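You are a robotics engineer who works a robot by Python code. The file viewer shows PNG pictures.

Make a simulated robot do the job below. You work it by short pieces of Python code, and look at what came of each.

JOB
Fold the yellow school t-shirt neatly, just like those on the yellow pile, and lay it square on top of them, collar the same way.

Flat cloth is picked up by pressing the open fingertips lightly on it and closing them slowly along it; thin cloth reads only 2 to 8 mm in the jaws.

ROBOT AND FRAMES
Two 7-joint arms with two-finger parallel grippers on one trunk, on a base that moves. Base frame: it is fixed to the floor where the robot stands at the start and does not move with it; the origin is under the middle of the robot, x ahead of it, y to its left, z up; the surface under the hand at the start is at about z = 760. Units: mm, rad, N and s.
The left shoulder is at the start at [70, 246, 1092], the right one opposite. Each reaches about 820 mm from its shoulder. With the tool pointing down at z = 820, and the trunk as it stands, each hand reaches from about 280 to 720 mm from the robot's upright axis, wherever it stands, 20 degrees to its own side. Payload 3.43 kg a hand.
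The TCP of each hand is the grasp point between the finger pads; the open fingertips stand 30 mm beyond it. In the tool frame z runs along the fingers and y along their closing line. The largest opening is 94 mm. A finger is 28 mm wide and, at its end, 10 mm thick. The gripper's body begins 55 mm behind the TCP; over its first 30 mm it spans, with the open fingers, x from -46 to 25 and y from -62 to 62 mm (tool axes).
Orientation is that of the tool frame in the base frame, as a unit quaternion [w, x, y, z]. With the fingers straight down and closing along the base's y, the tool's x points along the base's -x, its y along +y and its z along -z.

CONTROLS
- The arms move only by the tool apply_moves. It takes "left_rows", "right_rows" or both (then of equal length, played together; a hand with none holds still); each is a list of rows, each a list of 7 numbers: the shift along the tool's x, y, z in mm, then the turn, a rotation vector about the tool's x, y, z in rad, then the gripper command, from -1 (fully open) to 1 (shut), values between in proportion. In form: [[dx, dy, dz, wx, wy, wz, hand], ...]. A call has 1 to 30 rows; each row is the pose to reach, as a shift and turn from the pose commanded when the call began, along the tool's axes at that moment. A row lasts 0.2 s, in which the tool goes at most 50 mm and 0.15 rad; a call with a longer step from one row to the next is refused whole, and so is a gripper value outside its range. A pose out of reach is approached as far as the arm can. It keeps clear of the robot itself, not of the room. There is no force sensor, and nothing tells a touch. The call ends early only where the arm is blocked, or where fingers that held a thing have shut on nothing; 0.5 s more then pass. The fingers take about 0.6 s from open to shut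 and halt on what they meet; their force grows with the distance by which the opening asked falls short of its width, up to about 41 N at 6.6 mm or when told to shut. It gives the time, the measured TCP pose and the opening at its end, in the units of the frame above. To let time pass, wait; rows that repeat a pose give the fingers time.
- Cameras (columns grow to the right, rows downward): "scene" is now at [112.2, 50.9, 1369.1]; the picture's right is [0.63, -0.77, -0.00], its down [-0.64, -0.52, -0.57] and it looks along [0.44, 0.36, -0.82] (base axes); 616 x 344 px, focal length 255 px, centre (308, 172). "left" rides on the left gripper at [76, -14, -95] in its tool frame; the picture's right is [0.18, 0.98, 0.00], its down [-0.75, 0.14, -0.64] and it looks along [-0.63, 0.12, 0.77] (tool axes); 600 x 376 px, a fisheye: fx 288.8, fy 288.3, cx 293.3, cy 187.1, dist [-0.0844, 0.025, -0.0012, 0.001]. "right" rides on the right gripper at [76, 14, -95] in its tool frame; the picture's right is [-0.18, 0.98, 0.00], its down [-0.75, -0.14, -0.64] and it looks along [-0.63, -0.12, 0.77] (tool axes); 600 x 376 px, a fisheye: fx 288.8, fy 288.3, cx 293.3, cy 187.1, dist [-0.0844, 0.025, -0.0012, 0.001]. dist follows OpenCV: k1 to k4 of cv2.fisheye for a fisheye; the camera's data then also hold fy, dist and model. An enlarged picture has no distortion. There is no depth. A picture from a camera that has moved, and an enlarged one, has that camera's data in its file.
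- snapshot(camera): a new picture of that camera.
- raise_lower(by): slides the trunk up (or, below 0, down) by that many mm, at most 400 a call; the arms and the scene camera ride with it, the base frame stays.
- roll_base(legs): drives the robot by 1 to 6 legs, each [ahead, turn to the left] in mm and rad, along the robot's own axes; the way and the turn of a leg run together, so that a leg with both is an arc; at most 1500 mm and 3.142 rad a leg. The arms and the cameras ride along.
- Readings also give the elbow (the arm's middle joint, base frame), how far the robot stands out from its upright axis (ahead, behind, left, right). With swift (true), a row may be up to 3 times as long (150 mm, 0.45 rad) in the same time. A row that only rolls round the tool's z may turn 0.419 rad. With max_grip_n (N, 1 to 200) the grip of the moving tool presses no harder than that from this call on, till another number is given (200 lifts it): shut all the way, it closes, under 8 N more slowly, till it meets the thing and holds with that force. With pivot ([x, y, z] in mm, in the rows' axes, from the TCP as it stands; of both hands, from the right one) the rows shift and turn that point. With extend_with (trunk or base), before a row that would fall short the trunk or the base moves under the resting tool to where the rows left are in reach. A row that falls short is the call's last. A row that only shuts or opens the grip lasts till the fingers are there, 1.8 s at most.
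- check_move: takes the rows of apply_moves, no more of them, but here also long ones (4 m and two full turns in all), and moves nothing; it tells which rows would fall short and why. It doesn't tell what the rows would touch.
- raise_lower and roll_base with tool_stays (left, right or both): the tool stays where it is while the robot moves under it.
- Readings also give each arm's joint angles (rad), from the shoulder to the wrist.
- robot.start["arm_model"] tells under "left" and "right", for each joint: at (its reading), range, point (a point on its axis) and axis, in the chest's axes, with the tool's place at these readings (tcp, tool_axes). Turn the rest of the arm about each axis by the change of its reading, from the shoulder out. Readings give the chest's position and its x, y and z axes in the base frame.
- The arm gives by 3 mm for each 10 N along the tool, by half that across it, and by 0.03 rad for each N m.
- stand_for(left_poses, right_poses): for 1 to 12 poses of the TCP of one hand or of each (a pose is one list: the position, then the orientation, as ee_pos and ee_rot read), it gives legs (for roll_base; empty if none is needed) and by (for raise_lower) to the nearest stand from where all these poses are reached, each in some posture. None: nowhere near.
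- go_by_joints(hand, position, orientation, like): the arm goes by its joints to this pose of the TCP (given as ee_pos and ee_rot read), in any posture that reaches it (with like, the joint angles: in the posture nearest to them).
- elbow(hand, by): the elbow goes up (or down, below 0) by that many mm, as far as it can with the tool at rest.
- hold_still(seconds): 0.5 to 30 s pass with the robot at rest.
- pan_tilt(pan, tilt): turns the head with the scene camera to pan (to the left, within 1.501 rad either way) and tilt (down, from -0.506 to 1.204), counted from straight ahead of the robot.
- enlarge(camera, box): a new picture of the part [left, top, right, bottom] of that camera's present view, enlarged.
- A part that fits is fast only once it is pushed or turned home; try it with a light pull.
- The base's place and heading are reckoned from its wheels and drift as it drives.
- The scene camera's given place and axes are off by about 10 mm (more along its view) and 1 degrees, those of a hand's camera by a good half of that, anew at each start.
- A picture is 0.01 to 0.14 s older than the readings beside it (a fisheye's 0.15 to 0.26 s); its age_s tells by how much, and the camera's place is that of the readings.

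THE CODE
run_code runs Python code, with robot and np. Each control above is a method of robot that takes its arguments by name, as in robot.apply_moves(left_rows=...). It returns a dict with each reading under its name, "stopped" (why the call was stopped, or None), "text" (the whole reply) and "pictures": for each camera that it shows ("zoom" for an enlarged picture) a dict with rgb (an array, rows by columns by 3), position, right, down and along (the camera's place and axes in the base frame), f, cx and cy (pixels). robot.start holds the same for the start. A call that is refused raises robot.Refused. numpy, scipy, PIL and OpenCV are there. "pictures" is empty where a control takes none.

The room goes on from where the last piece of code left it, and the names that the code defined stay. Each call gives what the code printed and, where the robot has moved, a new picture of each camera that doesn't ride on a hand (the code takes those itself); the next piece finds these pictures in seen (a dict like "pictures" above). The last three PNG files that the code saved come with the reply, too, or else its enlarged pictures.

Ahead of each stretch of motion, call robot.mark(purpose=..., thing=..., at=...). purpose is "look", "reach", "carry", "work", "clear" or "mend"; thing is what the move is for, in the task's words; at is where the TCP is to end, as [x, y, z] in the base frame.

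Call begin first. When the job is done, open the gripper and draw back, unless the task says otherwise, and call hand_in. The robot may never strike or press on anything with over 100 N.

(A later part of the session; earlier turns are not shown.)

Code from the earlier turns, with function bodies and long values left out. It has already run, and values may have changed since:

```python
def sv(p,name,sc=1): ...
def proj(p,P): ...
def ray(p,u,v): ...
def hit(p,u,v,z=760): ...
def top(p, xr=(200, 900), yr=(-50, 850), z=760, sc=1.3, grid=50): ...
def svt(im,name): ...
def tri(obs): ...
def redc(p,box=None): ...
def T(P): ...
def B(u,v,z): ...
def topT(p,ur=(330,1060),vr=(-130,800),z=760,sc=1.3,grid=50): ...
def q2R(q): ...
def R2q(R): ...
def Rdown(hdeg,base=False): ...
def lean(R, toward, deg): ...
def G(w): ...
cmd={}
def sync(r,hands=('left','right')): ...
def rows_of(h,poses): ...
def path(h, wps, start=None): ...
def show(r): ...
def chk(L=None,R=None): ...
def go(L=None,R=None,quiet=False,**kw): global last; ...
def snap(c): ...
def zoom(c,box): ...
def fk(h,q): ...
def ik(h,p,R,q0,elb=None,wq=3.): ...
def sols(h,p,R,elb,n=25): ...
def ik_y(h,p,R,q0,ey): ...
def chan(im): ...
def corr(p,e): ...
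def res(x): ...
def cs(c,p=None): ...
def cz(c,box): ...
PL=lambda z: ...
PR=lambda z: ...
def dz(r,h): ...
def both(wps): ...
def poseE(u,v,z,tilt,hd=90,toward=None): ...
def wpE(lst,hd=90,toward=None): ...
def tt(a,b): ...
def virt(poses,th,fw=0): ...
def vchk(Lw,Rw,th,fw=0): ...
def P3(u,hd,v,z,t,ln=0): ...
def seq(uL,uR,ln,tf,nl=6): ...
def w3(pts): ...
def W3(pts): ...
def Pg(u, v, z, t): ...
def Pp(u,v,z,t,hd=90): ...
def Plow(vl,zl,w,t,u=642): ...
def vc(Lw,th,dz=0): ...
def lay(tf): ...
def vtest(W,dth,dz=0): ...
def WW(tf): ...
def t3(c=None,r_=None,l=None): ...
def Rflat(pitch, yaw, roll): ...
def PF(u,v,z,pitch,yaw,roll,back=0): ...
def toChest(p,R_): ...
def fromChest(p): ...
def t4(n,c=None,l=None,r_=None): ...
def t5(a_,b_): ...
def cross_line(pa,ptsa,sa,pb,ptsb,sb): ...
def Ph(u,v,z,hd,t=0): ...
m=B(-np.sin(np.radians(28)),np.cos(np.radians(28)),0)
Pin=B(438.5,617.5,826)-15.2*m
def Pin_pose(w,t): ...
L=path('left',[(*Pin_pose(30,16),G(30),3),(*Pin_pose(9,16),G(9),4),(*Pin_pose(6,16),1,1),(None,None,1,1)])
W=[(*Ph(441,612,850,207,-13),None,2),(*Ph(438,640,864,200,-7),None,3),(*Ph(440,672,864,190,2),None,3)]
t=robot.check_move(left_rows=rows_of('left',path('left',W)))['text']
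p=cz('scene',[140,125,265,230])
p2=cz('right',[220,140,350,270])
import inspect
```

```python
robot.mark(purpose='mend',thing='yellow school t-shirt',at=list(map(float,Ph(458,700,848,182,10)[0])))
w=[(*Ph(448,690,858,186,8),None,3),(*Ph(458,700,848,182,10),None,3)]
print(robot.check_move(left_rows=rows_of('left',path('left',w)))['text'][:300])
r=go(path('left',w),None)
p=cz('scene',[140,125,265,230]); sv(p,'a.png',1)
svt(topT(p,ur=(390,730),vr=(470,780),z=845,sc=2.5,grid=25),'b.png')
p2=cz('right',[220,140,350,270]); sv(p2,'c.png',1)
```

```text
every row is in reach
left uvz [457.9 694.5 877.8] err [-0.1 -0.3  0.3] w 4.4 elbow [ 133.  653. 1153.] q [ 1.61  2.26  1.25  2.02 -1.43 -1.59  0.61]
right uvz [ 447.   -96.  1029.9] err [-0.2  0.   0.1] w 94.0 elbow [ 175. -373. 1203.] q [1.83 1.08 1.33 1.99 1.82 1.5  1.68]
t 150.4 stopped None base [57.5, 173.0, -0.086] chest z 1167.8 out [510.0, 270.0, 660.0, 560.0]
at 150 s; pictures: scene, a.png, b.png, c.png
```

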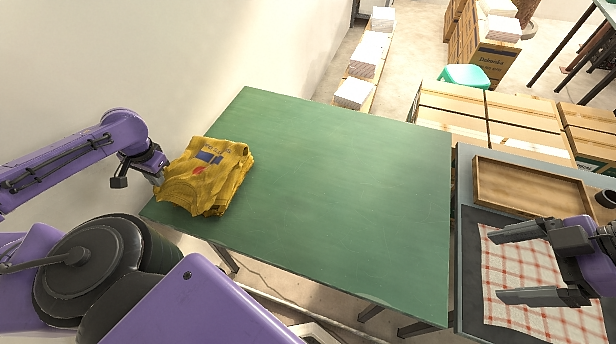

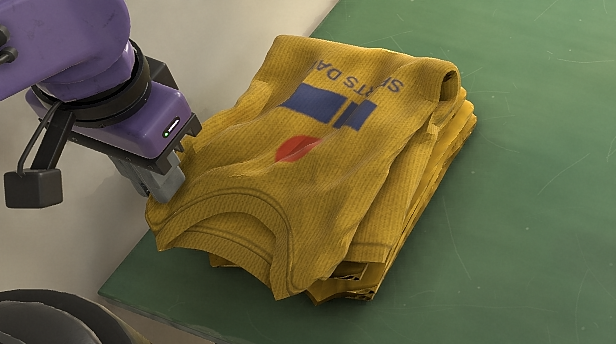

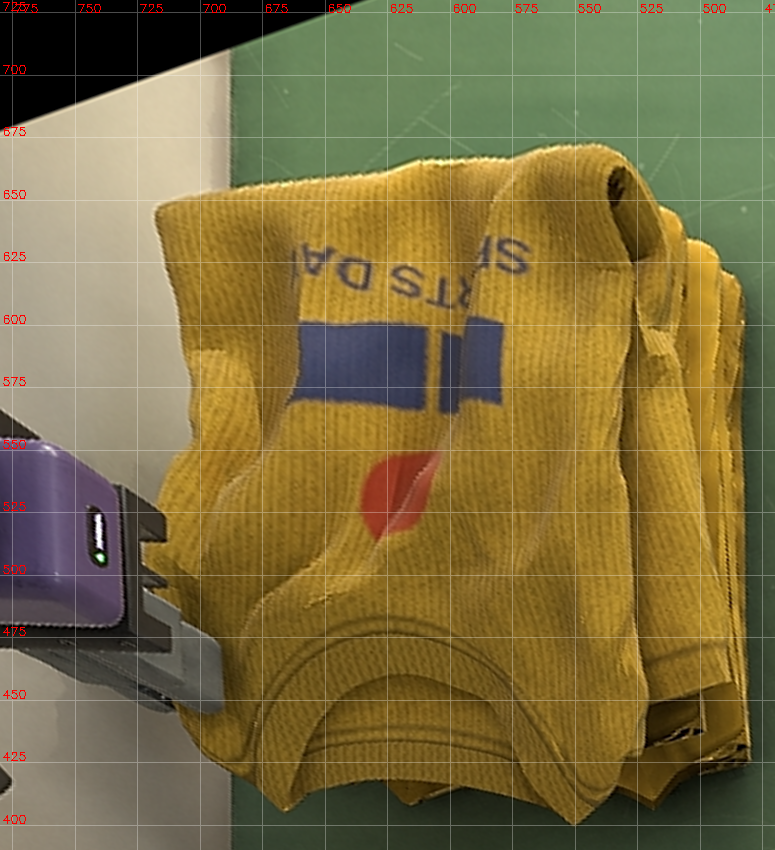

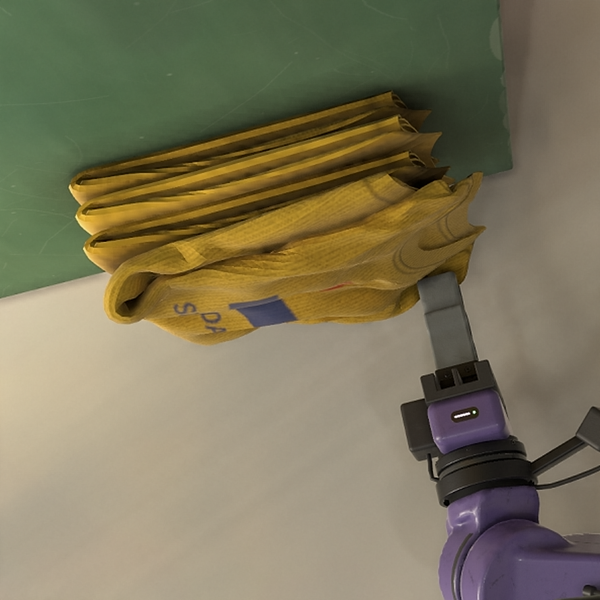

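```python
pl=cs('left'); sv(pl,'a.png',2)
pS=cz('scene',[140,125,265,230]); pR=cz('right',[220,140,350,270])
print(pS['rgb'].shape,pR['rgb'].shape)
sv(pS,'b.png',2); sv(pR,'c.png',2)
import inspect
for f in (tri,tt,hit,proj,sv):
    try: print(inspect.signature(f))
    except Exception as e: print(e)
```

```text
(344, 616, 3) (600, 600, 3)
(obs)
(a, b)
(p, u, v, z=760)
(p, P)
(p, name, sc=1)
at 150 s; pictures: a.png, b.png, c.png
```

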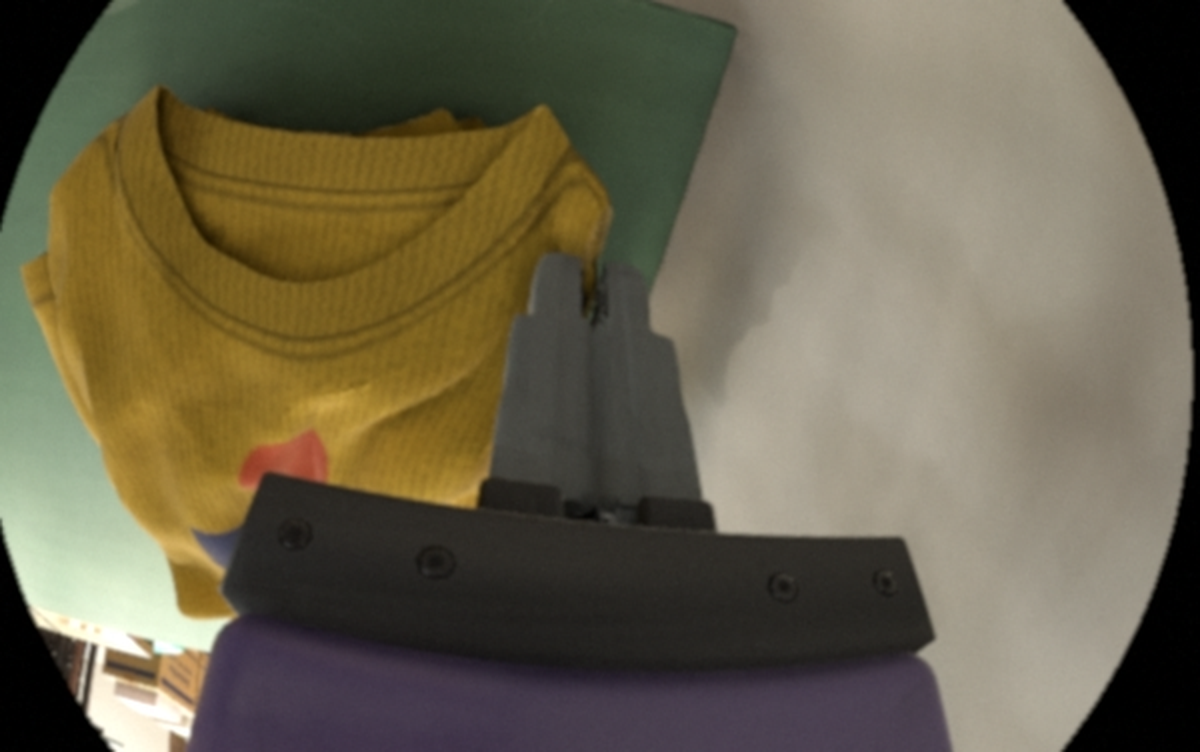

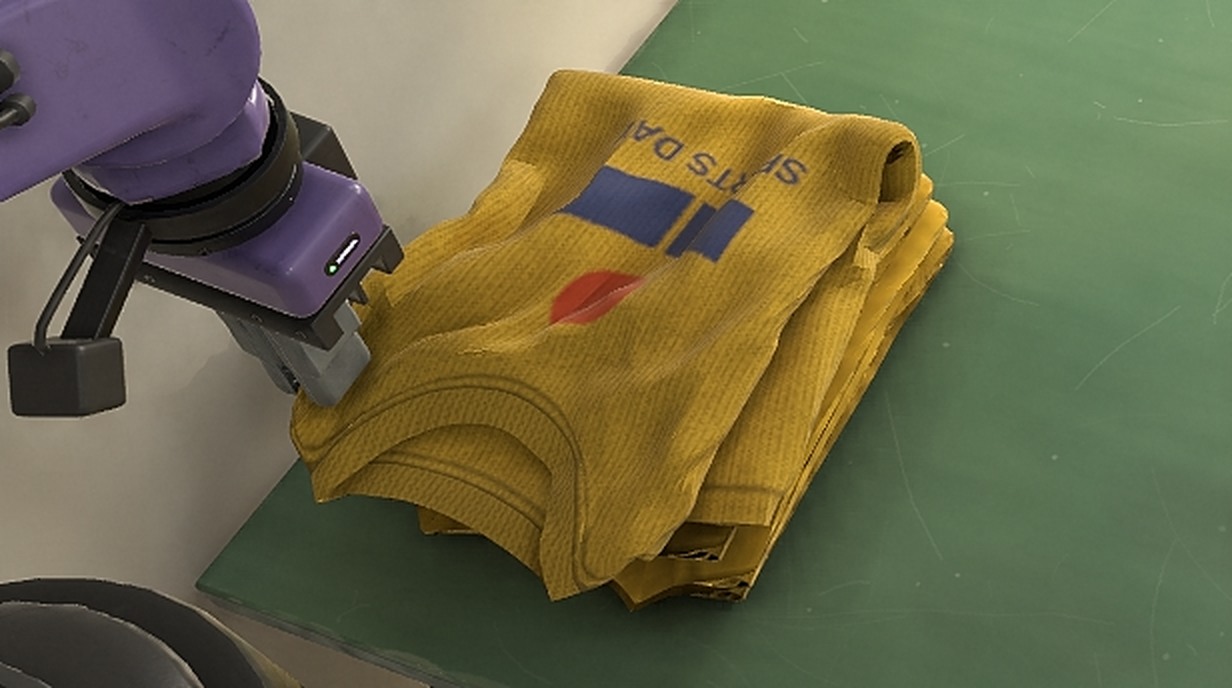

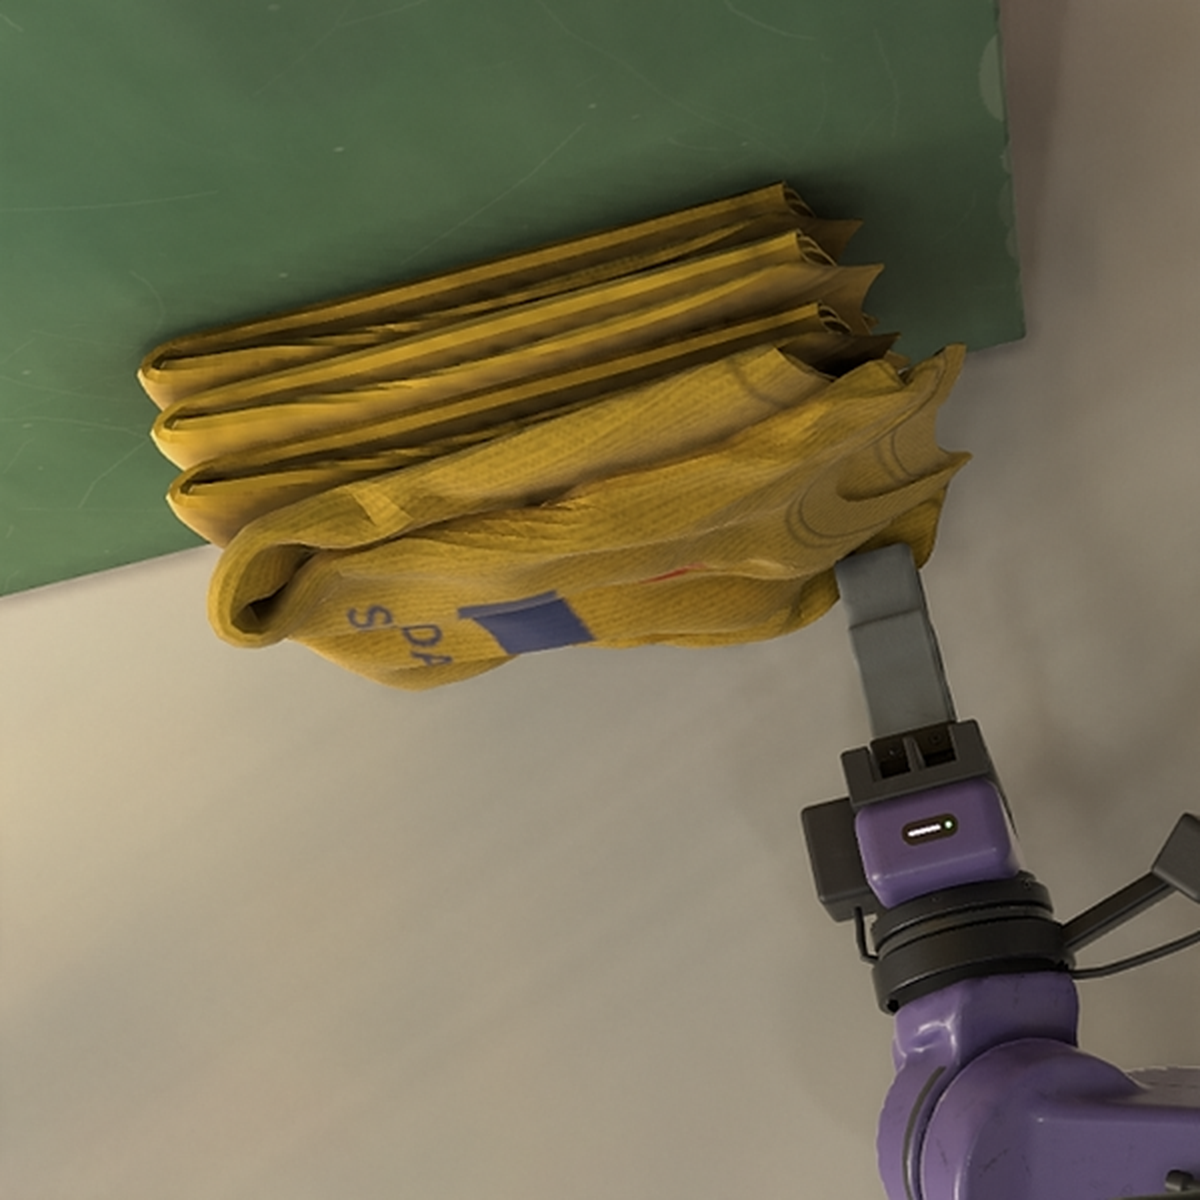

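```python
def t3(*obs):
    r=tri([(p,x/2,y/2) for p,x,y in obs])
    return r
print(t3((pS,553,601),(pR,964,346),(pl,160,86)))
def TT(name,*obs):
    r=t3(*obs)
    P=r[0] if isinstance(r,tuple) else r
    print(name,np.round(T(P),1), np.round(r[1],1) if isinstance(r,tuple) else '')
TT('R collar tip',(pS,553,601),(pR,964,346),(pl,160,86))
TT('L collar tip',(pS,317,503),(pR,971,456),(pl,544,105))
TT('R shoulder',(pS,640,557),(pR,890,364))
TT('R hem corner',(pS,770,526),(pR,775,346),(pl,22,270))
TT('pile bottom R collar tip',(pS,633,611),(pR,862,221))
TT('pile bottom R sh',(pS,747,598),(pR,782,183))
TT('pile top R sh',(pS,720,558),(pR,817,303))
TT('L fold corner',(pS,555,71),(pR,410,688))
TT('blue corner',(pS,754,208),(pR,459,606))
TT('blue corner2',(pS,717,261),(pR,555,591))
TT('R fold top',(pS,895,135),(pR,240,642))
TT('hem crease',(pS,866,262),(pR,385,525))
```

```text
(array([293.99, 635.66, 819.04]), [np.float64(2.8), np.float64(3.4), np.float64(1.1)])
R collar tip [409.9 567.9 819. ] [2.8 3.4 1.1]
L collar tip [413.7 683.4 825.6] [2.9 3.6 0.8]
R shoulder [435.3 537.8 829.5] [2. 2.]
R hem corner [466.3 495.3 828.5] [2.1 2.7 0.7]
pile bottom R collar tip [432.2 560.2 772.2] [2.8 2.8]
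pile bottom R sh [454.4 517.4 769.6] [1.9 1.9]
pile top R sh [452.5 516.6 811.3] [2. 2.]
L fold corner [642.8 709.7 854.7] [3.2 3.2]
blue corner [590.6 565.8 865.3] [1.6 1.6]
blue corner2 [557.7 563.6 868.3] [2.2 2.2]
R fold top [651.1 525.3 868.9] [3.6 3.6]
hem crease [596.  515.7 845.8] [4.6 4.6]
at 150 s; pictures: none, as the robot has not moved
```

```python
robot.mark(purpose='clear',thing='yellow school t-shirt',at=list(map(float,Ph(500,690,910,180,10)[0])))
w=[(*Ph(461,700,841,181,10),None,2),(*Ph(461,701,842,181,10),G(16),3),(*Ph(462,702,858,181,10),G(24),3),(*Ph(470,698,890,180,10),G(30),2),(*Ph(500,690,910,180,10),G(40),2)]
print(robot.check_move(left_rows=rows_of('left',path('left',w)))['text'][:300])
r=go(path('left',w),None)
pS=cz('scene',[140,125,265,230]); sv(pS,'a.png',2)
svt(topT(pS,ur=(390,730),vr=(470,780),z=845,sc=2.5,grid=25),'b.png')
pl=cs('left'); sv(pl,'c.png',2)
pR=cz('right',[220,140,350,270])
```

```text
every row is in reach
left uvz [500.1 685.1 939.5] err [ 0.1  0.3 -0. ] w 40.4 elbow [ 166.  661. 1164.] q [ 1.57  2.14  1.45  1.98 -1.23 -1.79  0.7 ]
right uvz [ 447.1  -95.9 1029.9] err [-0.1  0.1  0.1] w 94.0 elbow [ 175. -373. 1203.] q [1.83 1.08 1.33 1.99 1.82 1.5  1.68]
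t 154.0 stopped None base [57.5, 173.0, -0.086] chest z 1168.4 out [510.0, 270.0, 660.0, 560.0]
at 154 s; pictures: scene, a.png, b.png, c.png
```

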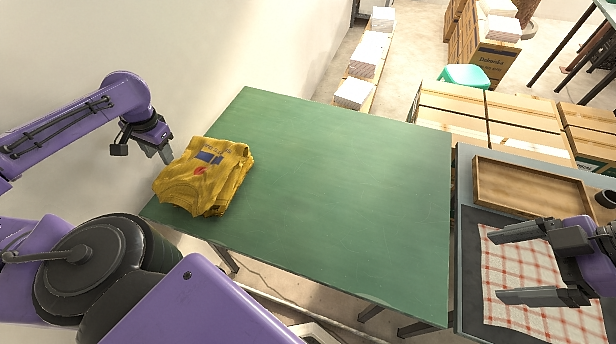

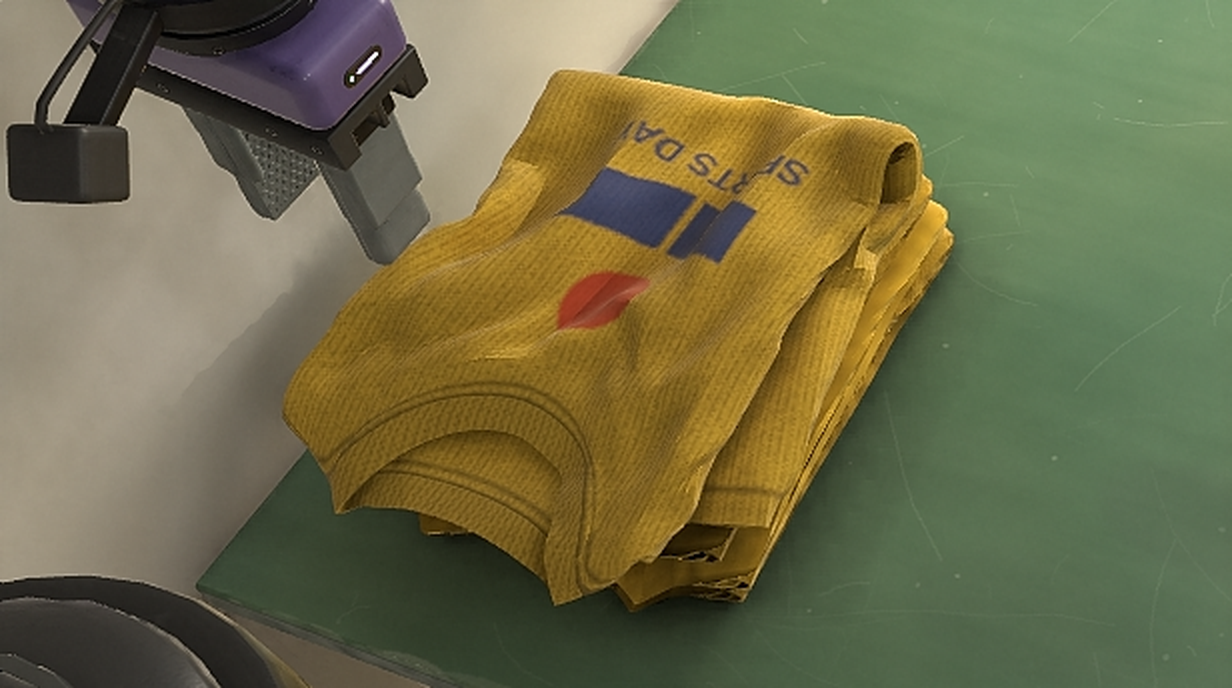

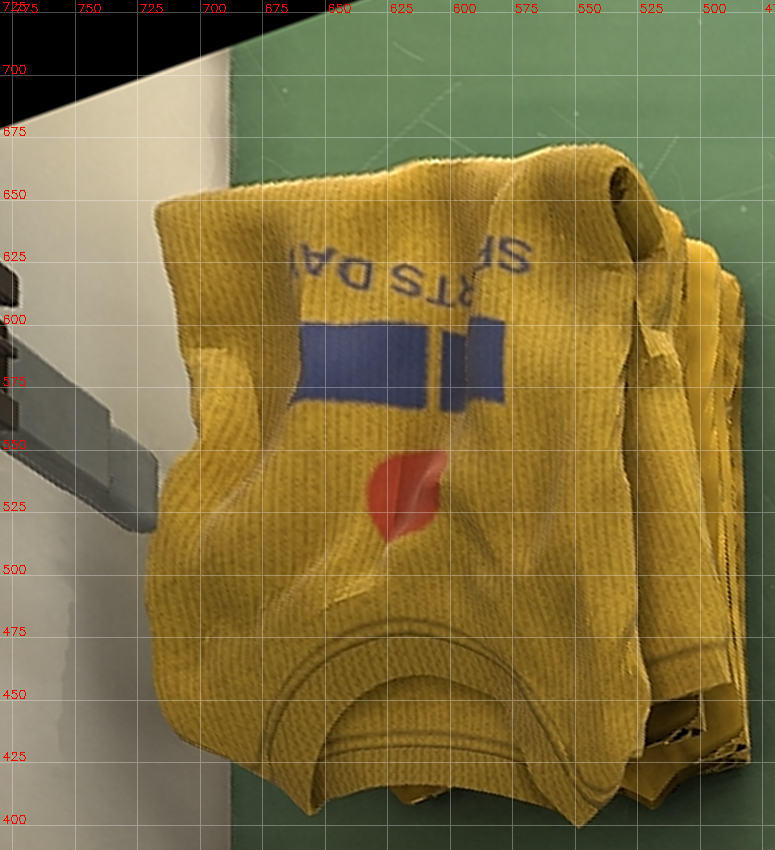

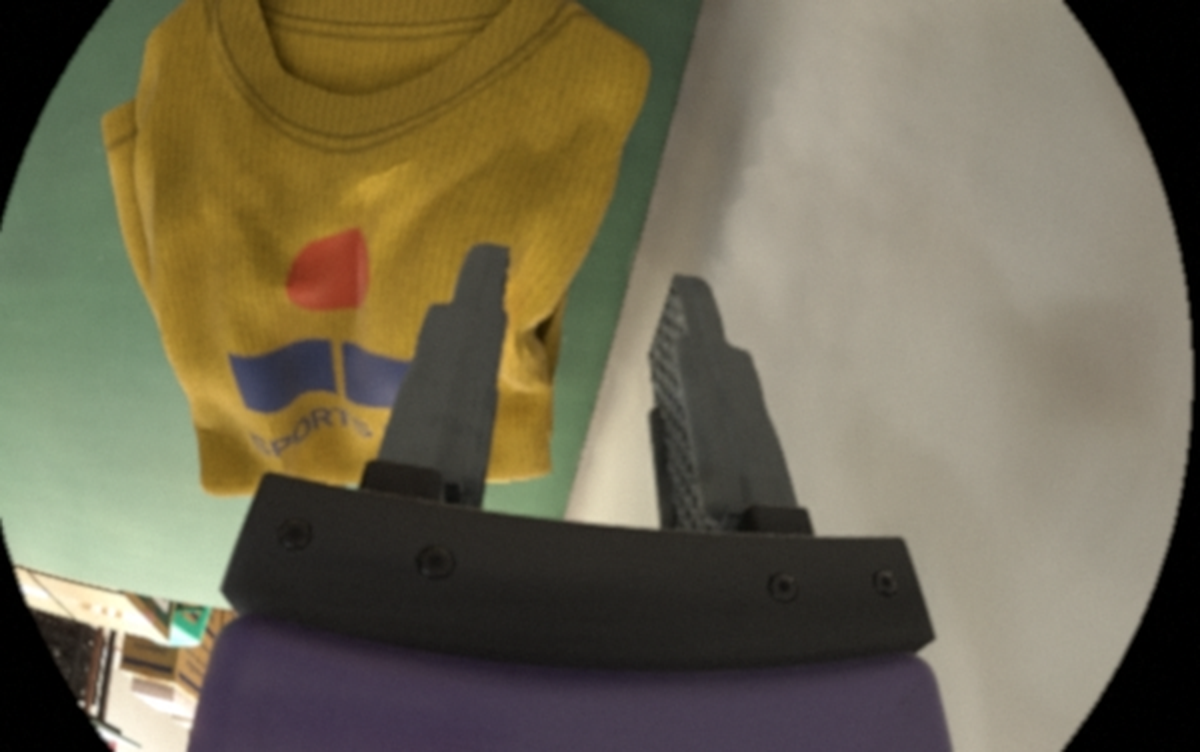

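```python
sv(pR,'a.png',2)
pz=cz('left',[30,0,360,270]); sv(pz,'b.png',2)
pz2=cz('left',[220,110,320,260]); sv(pz2,'c.png',1)
print(pz['rgb'].shape)
```

```text
(600, 600, 3)
at 154 s; pictures: a.png, b.png, c.png
```

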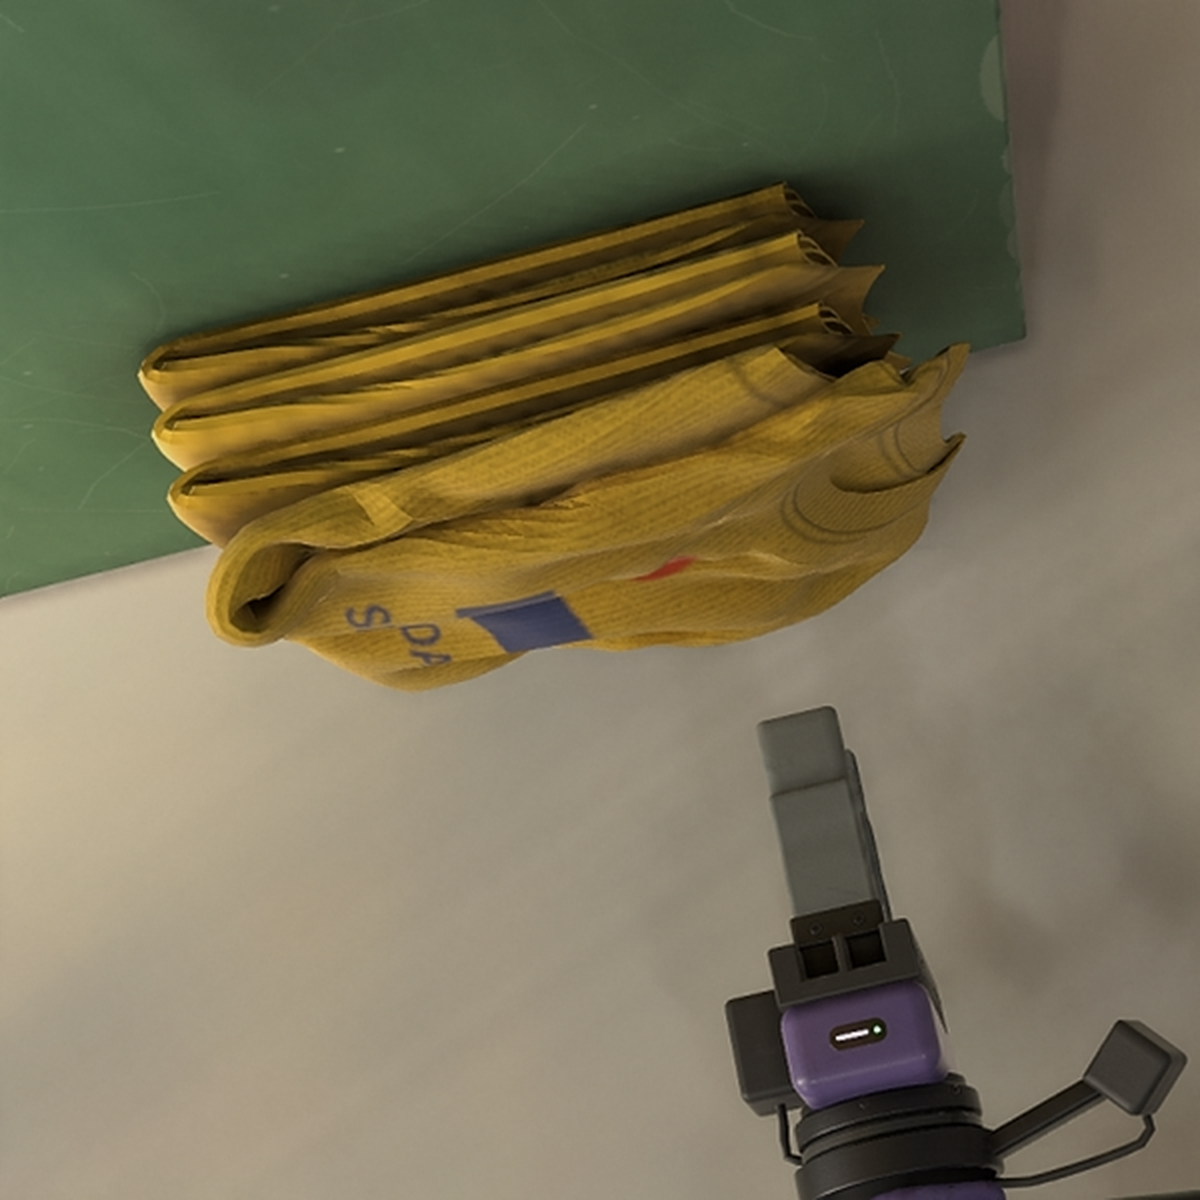

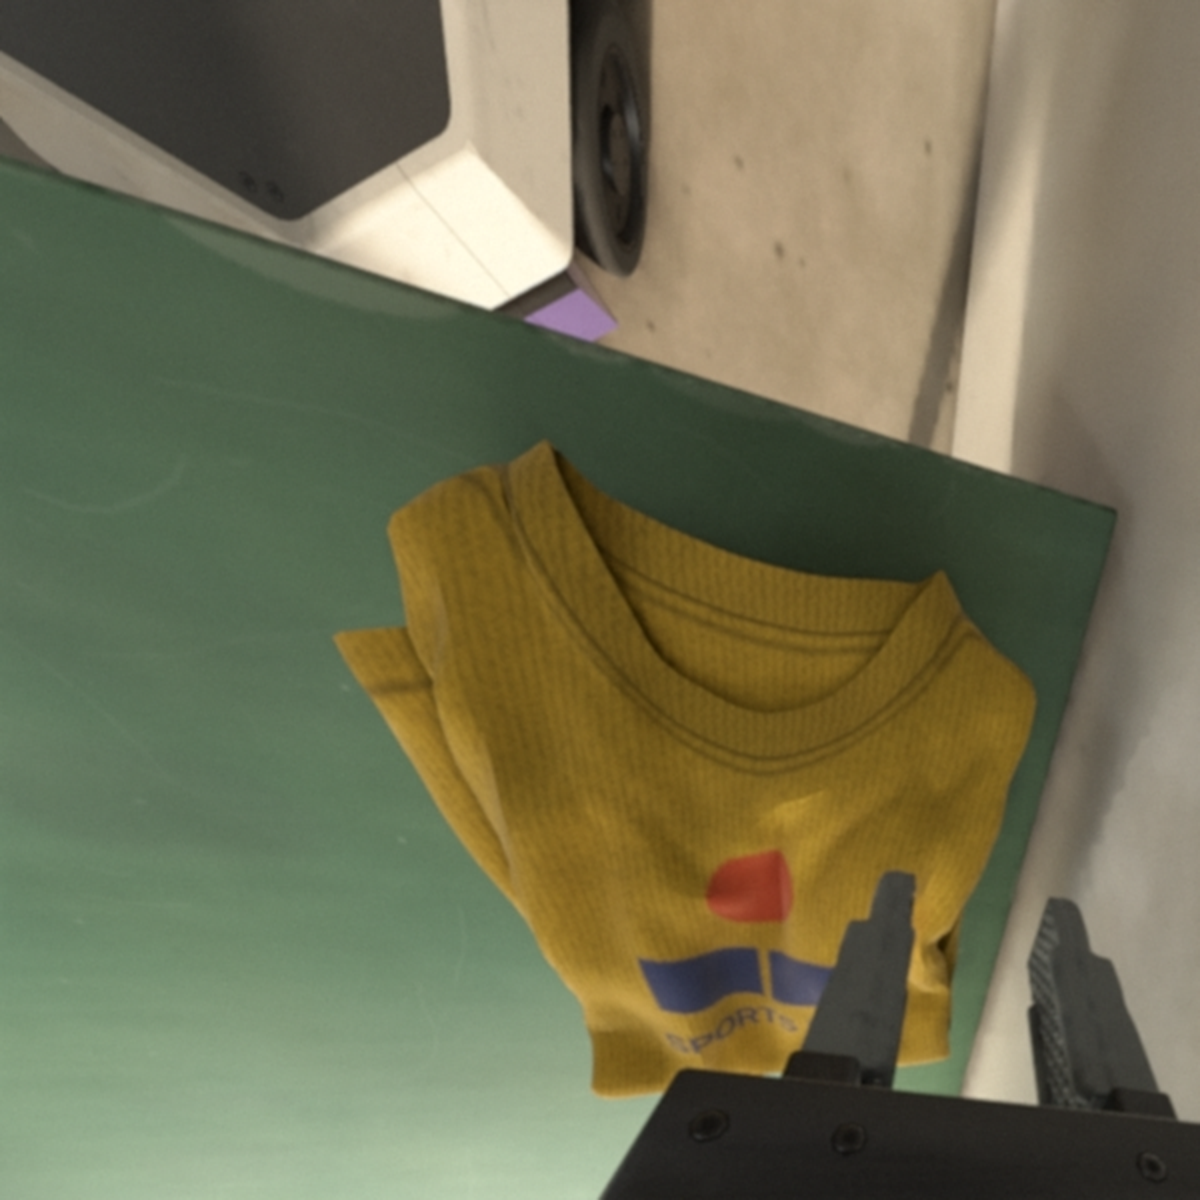

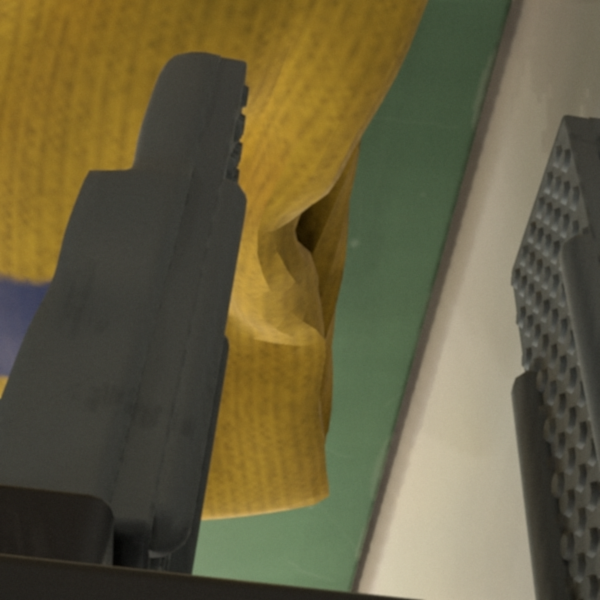

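```python
TT('R collar tip',(pS,555,604),(pR,968,345),(pz,547,441))
TT('L collar tip',(pS,336,513),(pR,963,435),(pz,942,571))
TT('L shoulder',(pS,283,412),(pz,1034,690))
TT('R shoulder',(pS,645,557),(pz,390,522),(pR,890,364))
TT('R hem',(pS,770,526),(pz,334,635),(pR,775,346))
TT('L fold',(pS,553,72),(pz,947,1057),(pR,410,688))
TT('R fold',(pS,900,128),(pz,595,1092),(pR,235,643))
TT('blue R far',(pS,755,208),(pz,660,1010),(pR,457,608))
TT('blue R near',(pS,718,261),(pz,639,960),(pR,555,593))
TT('blue mid near',(pS,657,247),(pz,770,950))
TT('blue mid far',(pS,695,196),(pz,774,997))
TT('red near',(pS,560,329),(pz,779,851))
TT('neck front',(pS,477,428),(pz,760,712))
TT('L buckle',(pS,505,161),(pz,949,990))
```

```text
R collar tip [409.3 564.9 820.6] [2.9 2.5 0.5]
L collar tip [415.5 678.6 818.5] [3.3 2.9 0.4]
L shoulder [442.2 717.8 834.2] [1.7 1.7]
R shoulder [434.6 529.9 834.7] [3.4 2.2 3.2]
R hem [466.4 495.3 828.7] [2.  0.8 2.7]
L fold [642.6 709.4 855.3] [3.8 0.8 3.2]
R fold [652.5 523.3 869.4] [1.5 2.5 3.3]
blue R far [591.2 565.2 865.9] [1.9 0.2 1.7]
blue R near [558.7 564.8 868.2] [2.7 0.8 2. ]
blue mid near [569.4 610.8 843.8] [1.4 1.4]
blue mid far [600.6 609.9 845.2] [1.2 1.2]
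red near [512.3 620.7 849.8] [1.5 1.5]
neck front [458.3 620.5 853.4] [3.9 3.9]
L buckle [586.1 701.6 851.6] [2.1 2.1]
at 154 s; pictures: none, as the robot has not moved
```

```python
robot.mark(purpose='mend',thing='yellow school t-shirt',at=list(map(float,Ph(628,676,835,180,2)[0])))
w=[(*Ph(560,682,900,180,6),G(30),2),(*Ph(600,676,872,180,2),G(30),2),(*Ph(604,675,848,180,2),None,2),(*Ph(604,675,836,180,2),None,2)]
w2=w+[(*Ph(630,676,835,180,2),None,4)]
print(robot.check_move(left_rows=rows_of('left',path('left',w2)))['text'][:300])
r=go(path('left',w),None)
pS=cz('scene',[140,125,265,230]); sv(pS,'a.png',2)
pl=cs('left'); sv(pl,'b.png',2)
pR=cz('right',[220,140,350,270]); sv(pR,'c.png',1)
```

```text
every row is in reach
left uvz [604.1 674.  866.2] err [0.1 0.1 0.2] w 30.0 elbow [ 285.  660. 1159.] q [ 1.57  1.73  1.25  1.52 -1.16 -1.5   0.51]
right uvz [ 447.   -96.  1029.8] err [-0.2  0.   0. ] w 94.0 elbow [ 175. -373. 1203.] q [1.83 1.08 1.33 1.99 1.82 1.5  1.68]
t 156.4 stopped None base [57.5, 173.0, -0.086] chest z 1168.4 out [510.0, 270.0, 690.0, 560.0]
at 156 s; pictures: scene, a.png, b.png, c.png
```

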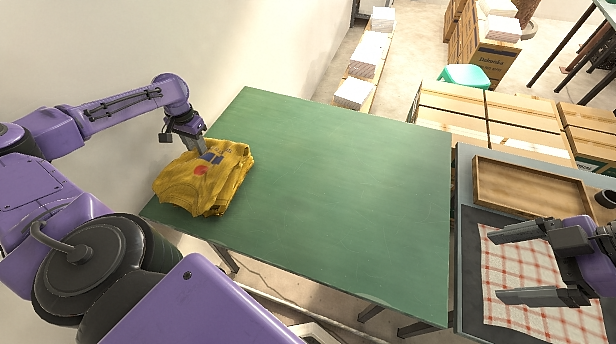

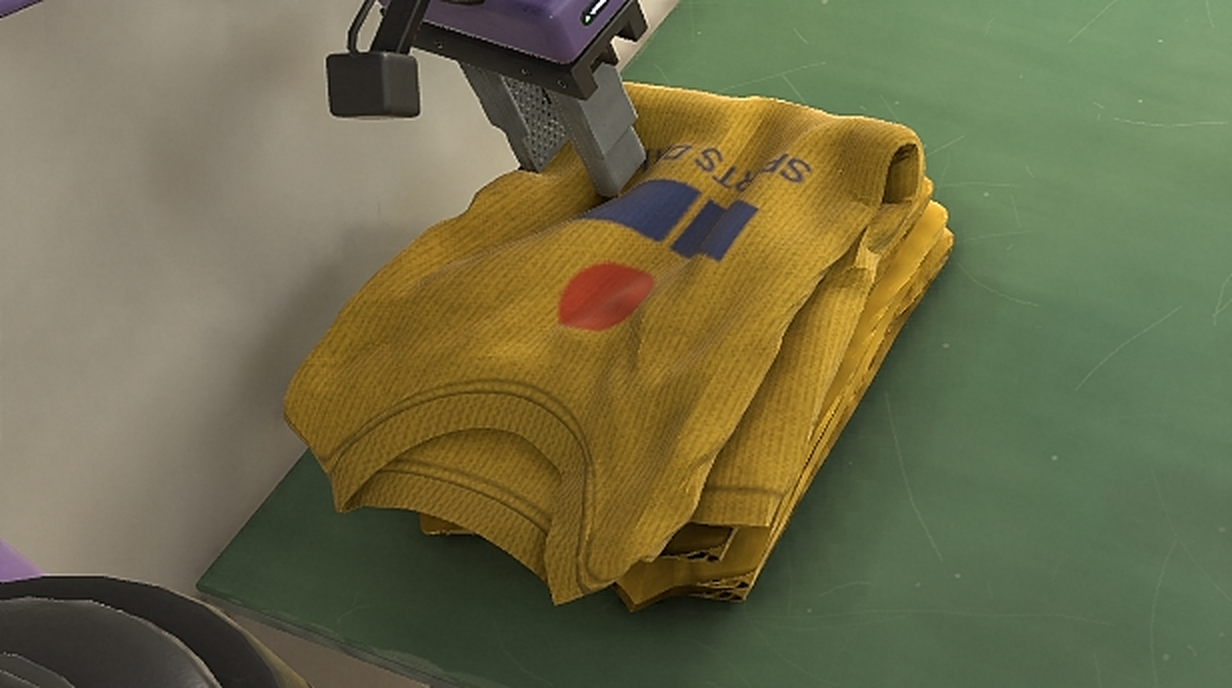

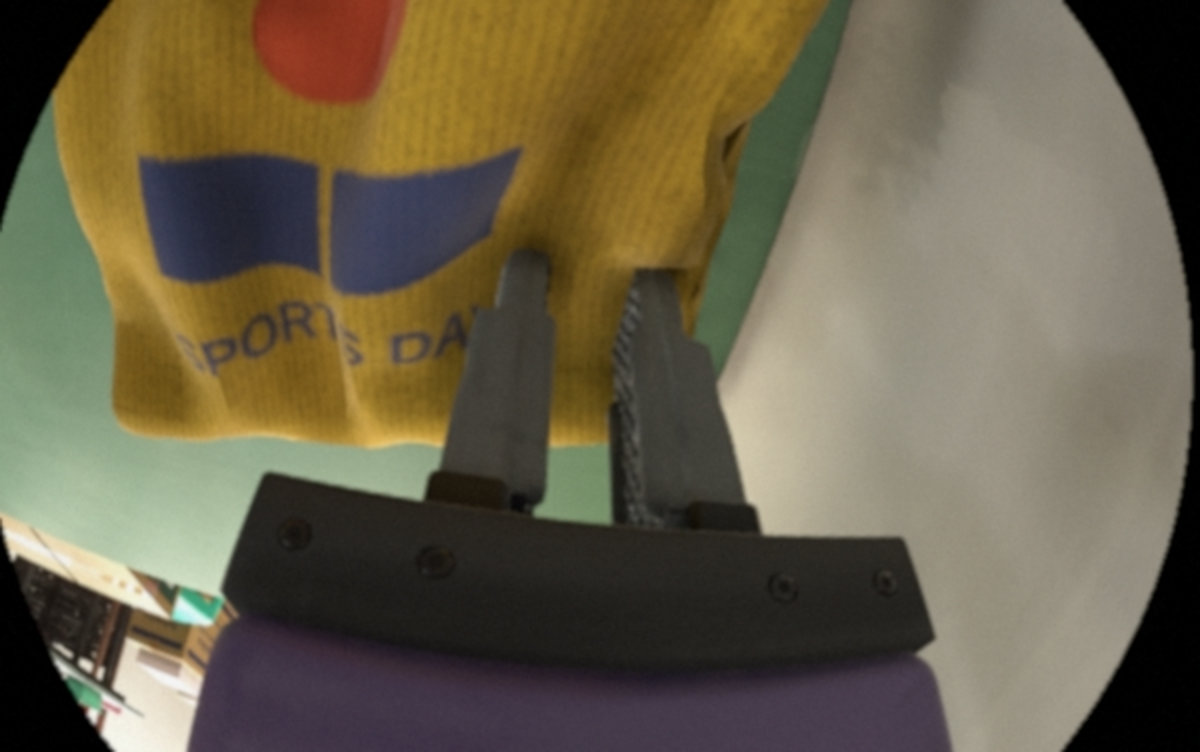

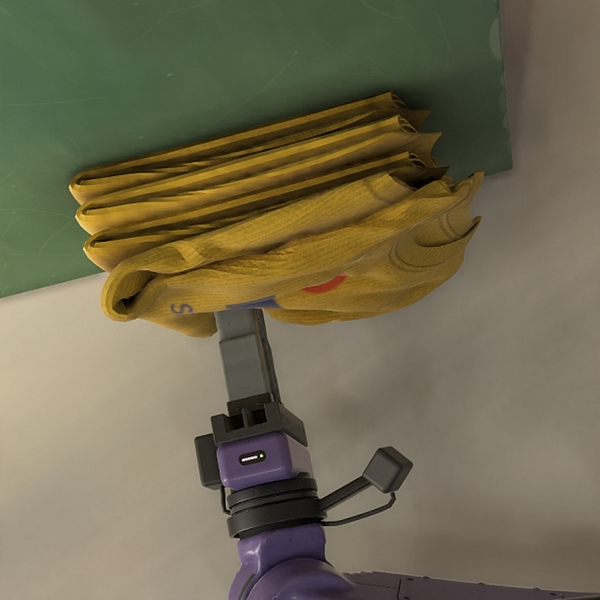

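```python
w=[(*Ph(605,675,832,180,2),None,1),(*Ph(629,676,832,180,2),None,5)]
r=go(path('left',w),None)
pS=cz('scene',[140,125,265,230]); sv(pS,'a.png',2)
pl=cs('left'); sv(pl,'b.png',2)
pR=cz('right',[220,140,350,270]); sv(pR,'c.png',1)
```

```text
left uvz [627.7 674.9 863.3] err [-1.3 -0.   1.3] w 30.0 elbow [ 311.  653. 1159.] q [ 1.57  1.64  1.24  1.41 -1.12 -1.48  0.48]
right uvz [ 446.5  -96.3 1029.9] err [-0.7 -0.3  0.1] w 94.0 elbow [ 175. -373. 1203.] q [1.83 1.08 1.33 1.99 1.82 1.5  1.68]
t 158.1 stopped None base [57.5, 173.0, -0.086] chest z 1168.4 out [510.0, 270.0, 700.0, 560.0]
at 159 s; pictures: scene, a.png, b.png, c.png
```

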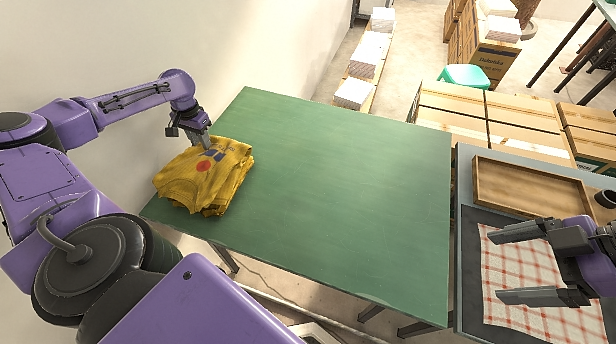

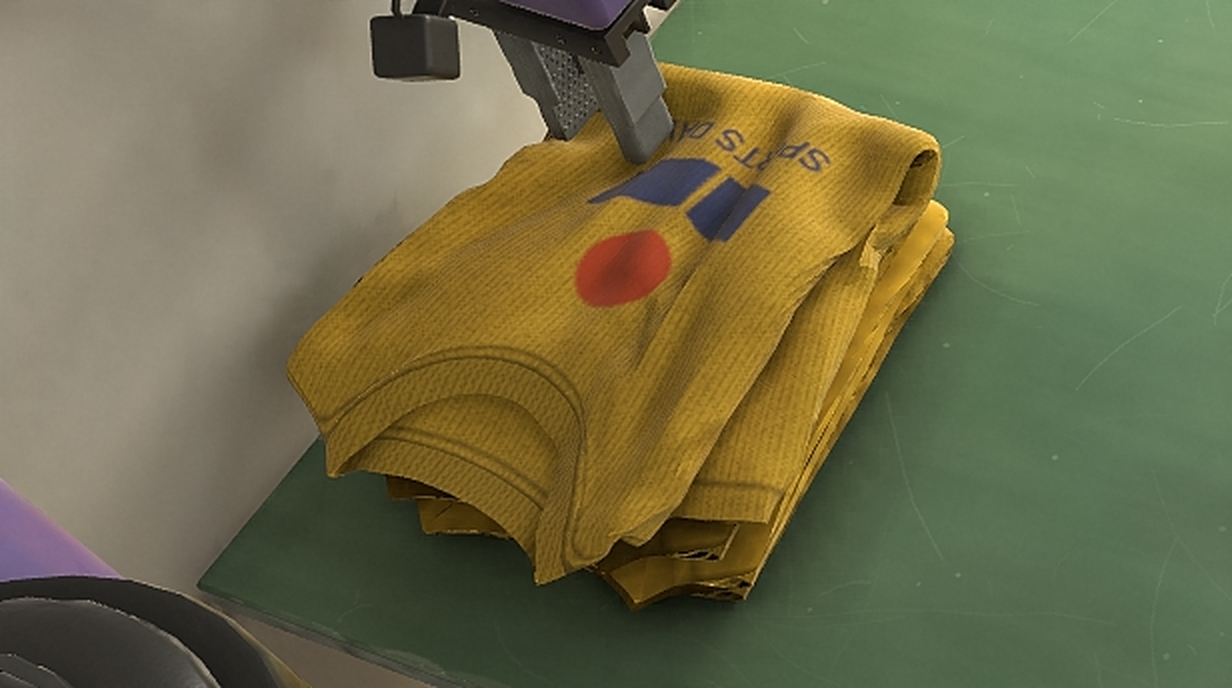

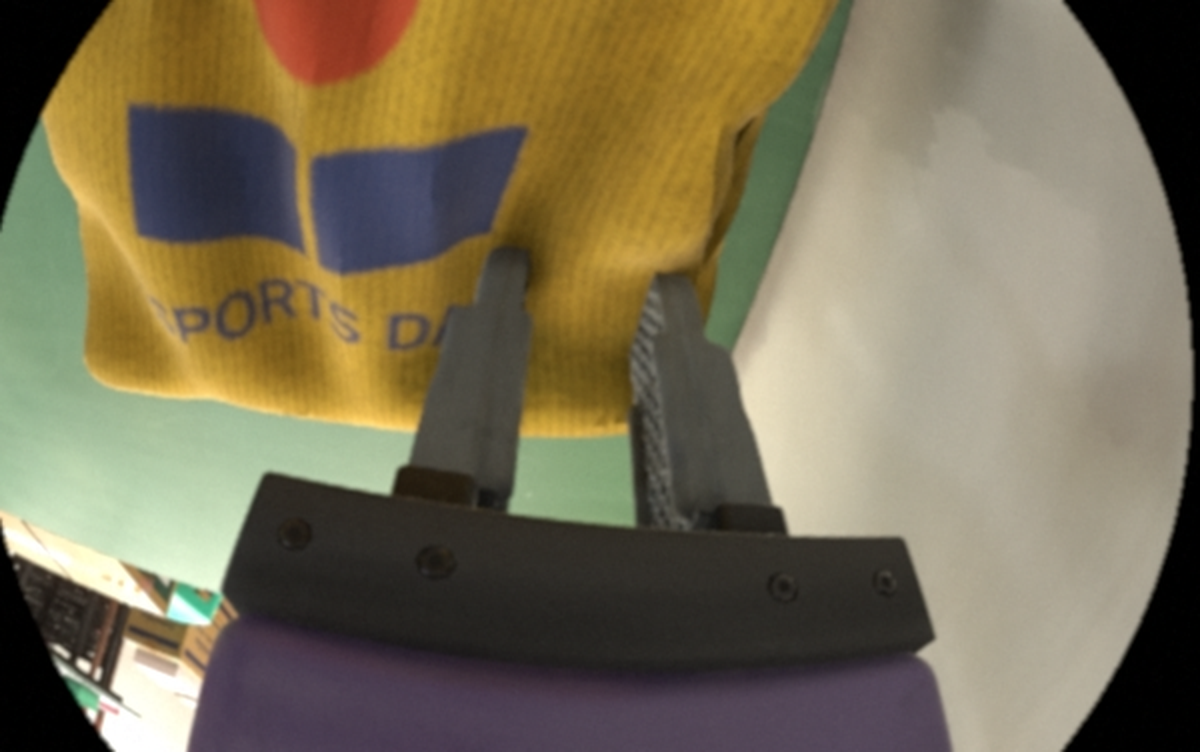

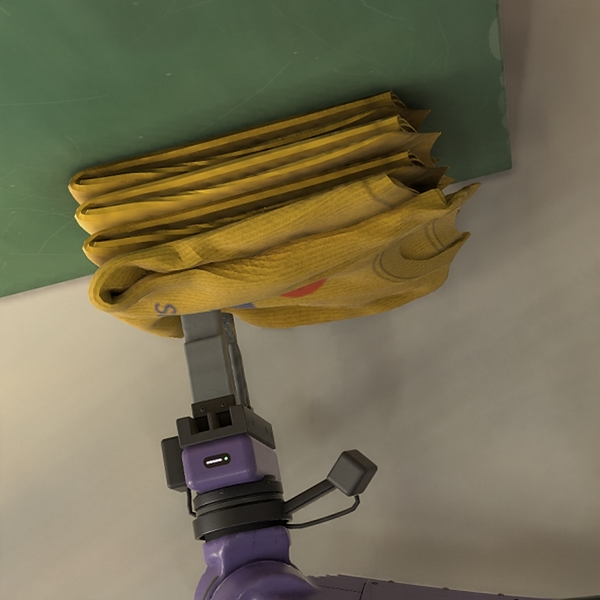

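```python
TT('R collar tip',(pS,536,586),(pR,960,366))
TT('L collar tip',(pS,331,478),(pR,940,468))
robot.mark(purpose='mend',thing='yellow school t-shirt',at=list(map(float,Ph(590,590,915,180,0)[0])))
w=[(*Ph(628,676,850,180,2),None,2),(*Ph(622,665,895,180,1),None,2),(*Ph(590,600,915,180,0),G(20),3)]
print(robot.check_move(left_rows=rows_of('left',path('left',w)))['text'][:300])
r=go(path('left',w),None)
pS=cz('scene',[140,125,265,230]); sv(pS,'a.png',2)
pl=cs('left'); sv(pl,'b.png',2)
pR=cz('right',[220,140,350,270]); sv(pR,'c.png',2)
```

```text
R collar tip [412.1 574.  824.7] [3. 3.]
L collar tip [425.6 684.4 827.6] [3.3 3.3]
every row is in reach
left uvz [589.5 600.3 945.4] err [-0.5  0.3  0.4] w 21.2 elbow [ 261.  664. 1159.] q [ 1.66  1.82  1.4   1.82 -1.04 -1.82  0.85]
right uvz [ 447.   -96.  1029.9] err [-0.2  0.   0.1] w 94.0 elbow [ 175. -373. 1203.] q [1.83 1.08 1.33 1.99 1.82 1.5  1.68]
t 160.6 stopped None base [57.5, 173.0, -0.086] chest z 1168.4 out [510.0, 270.0, 620.0, 560.0]
at 161 s; pictures: scene, a.png, b.png, c.png
```

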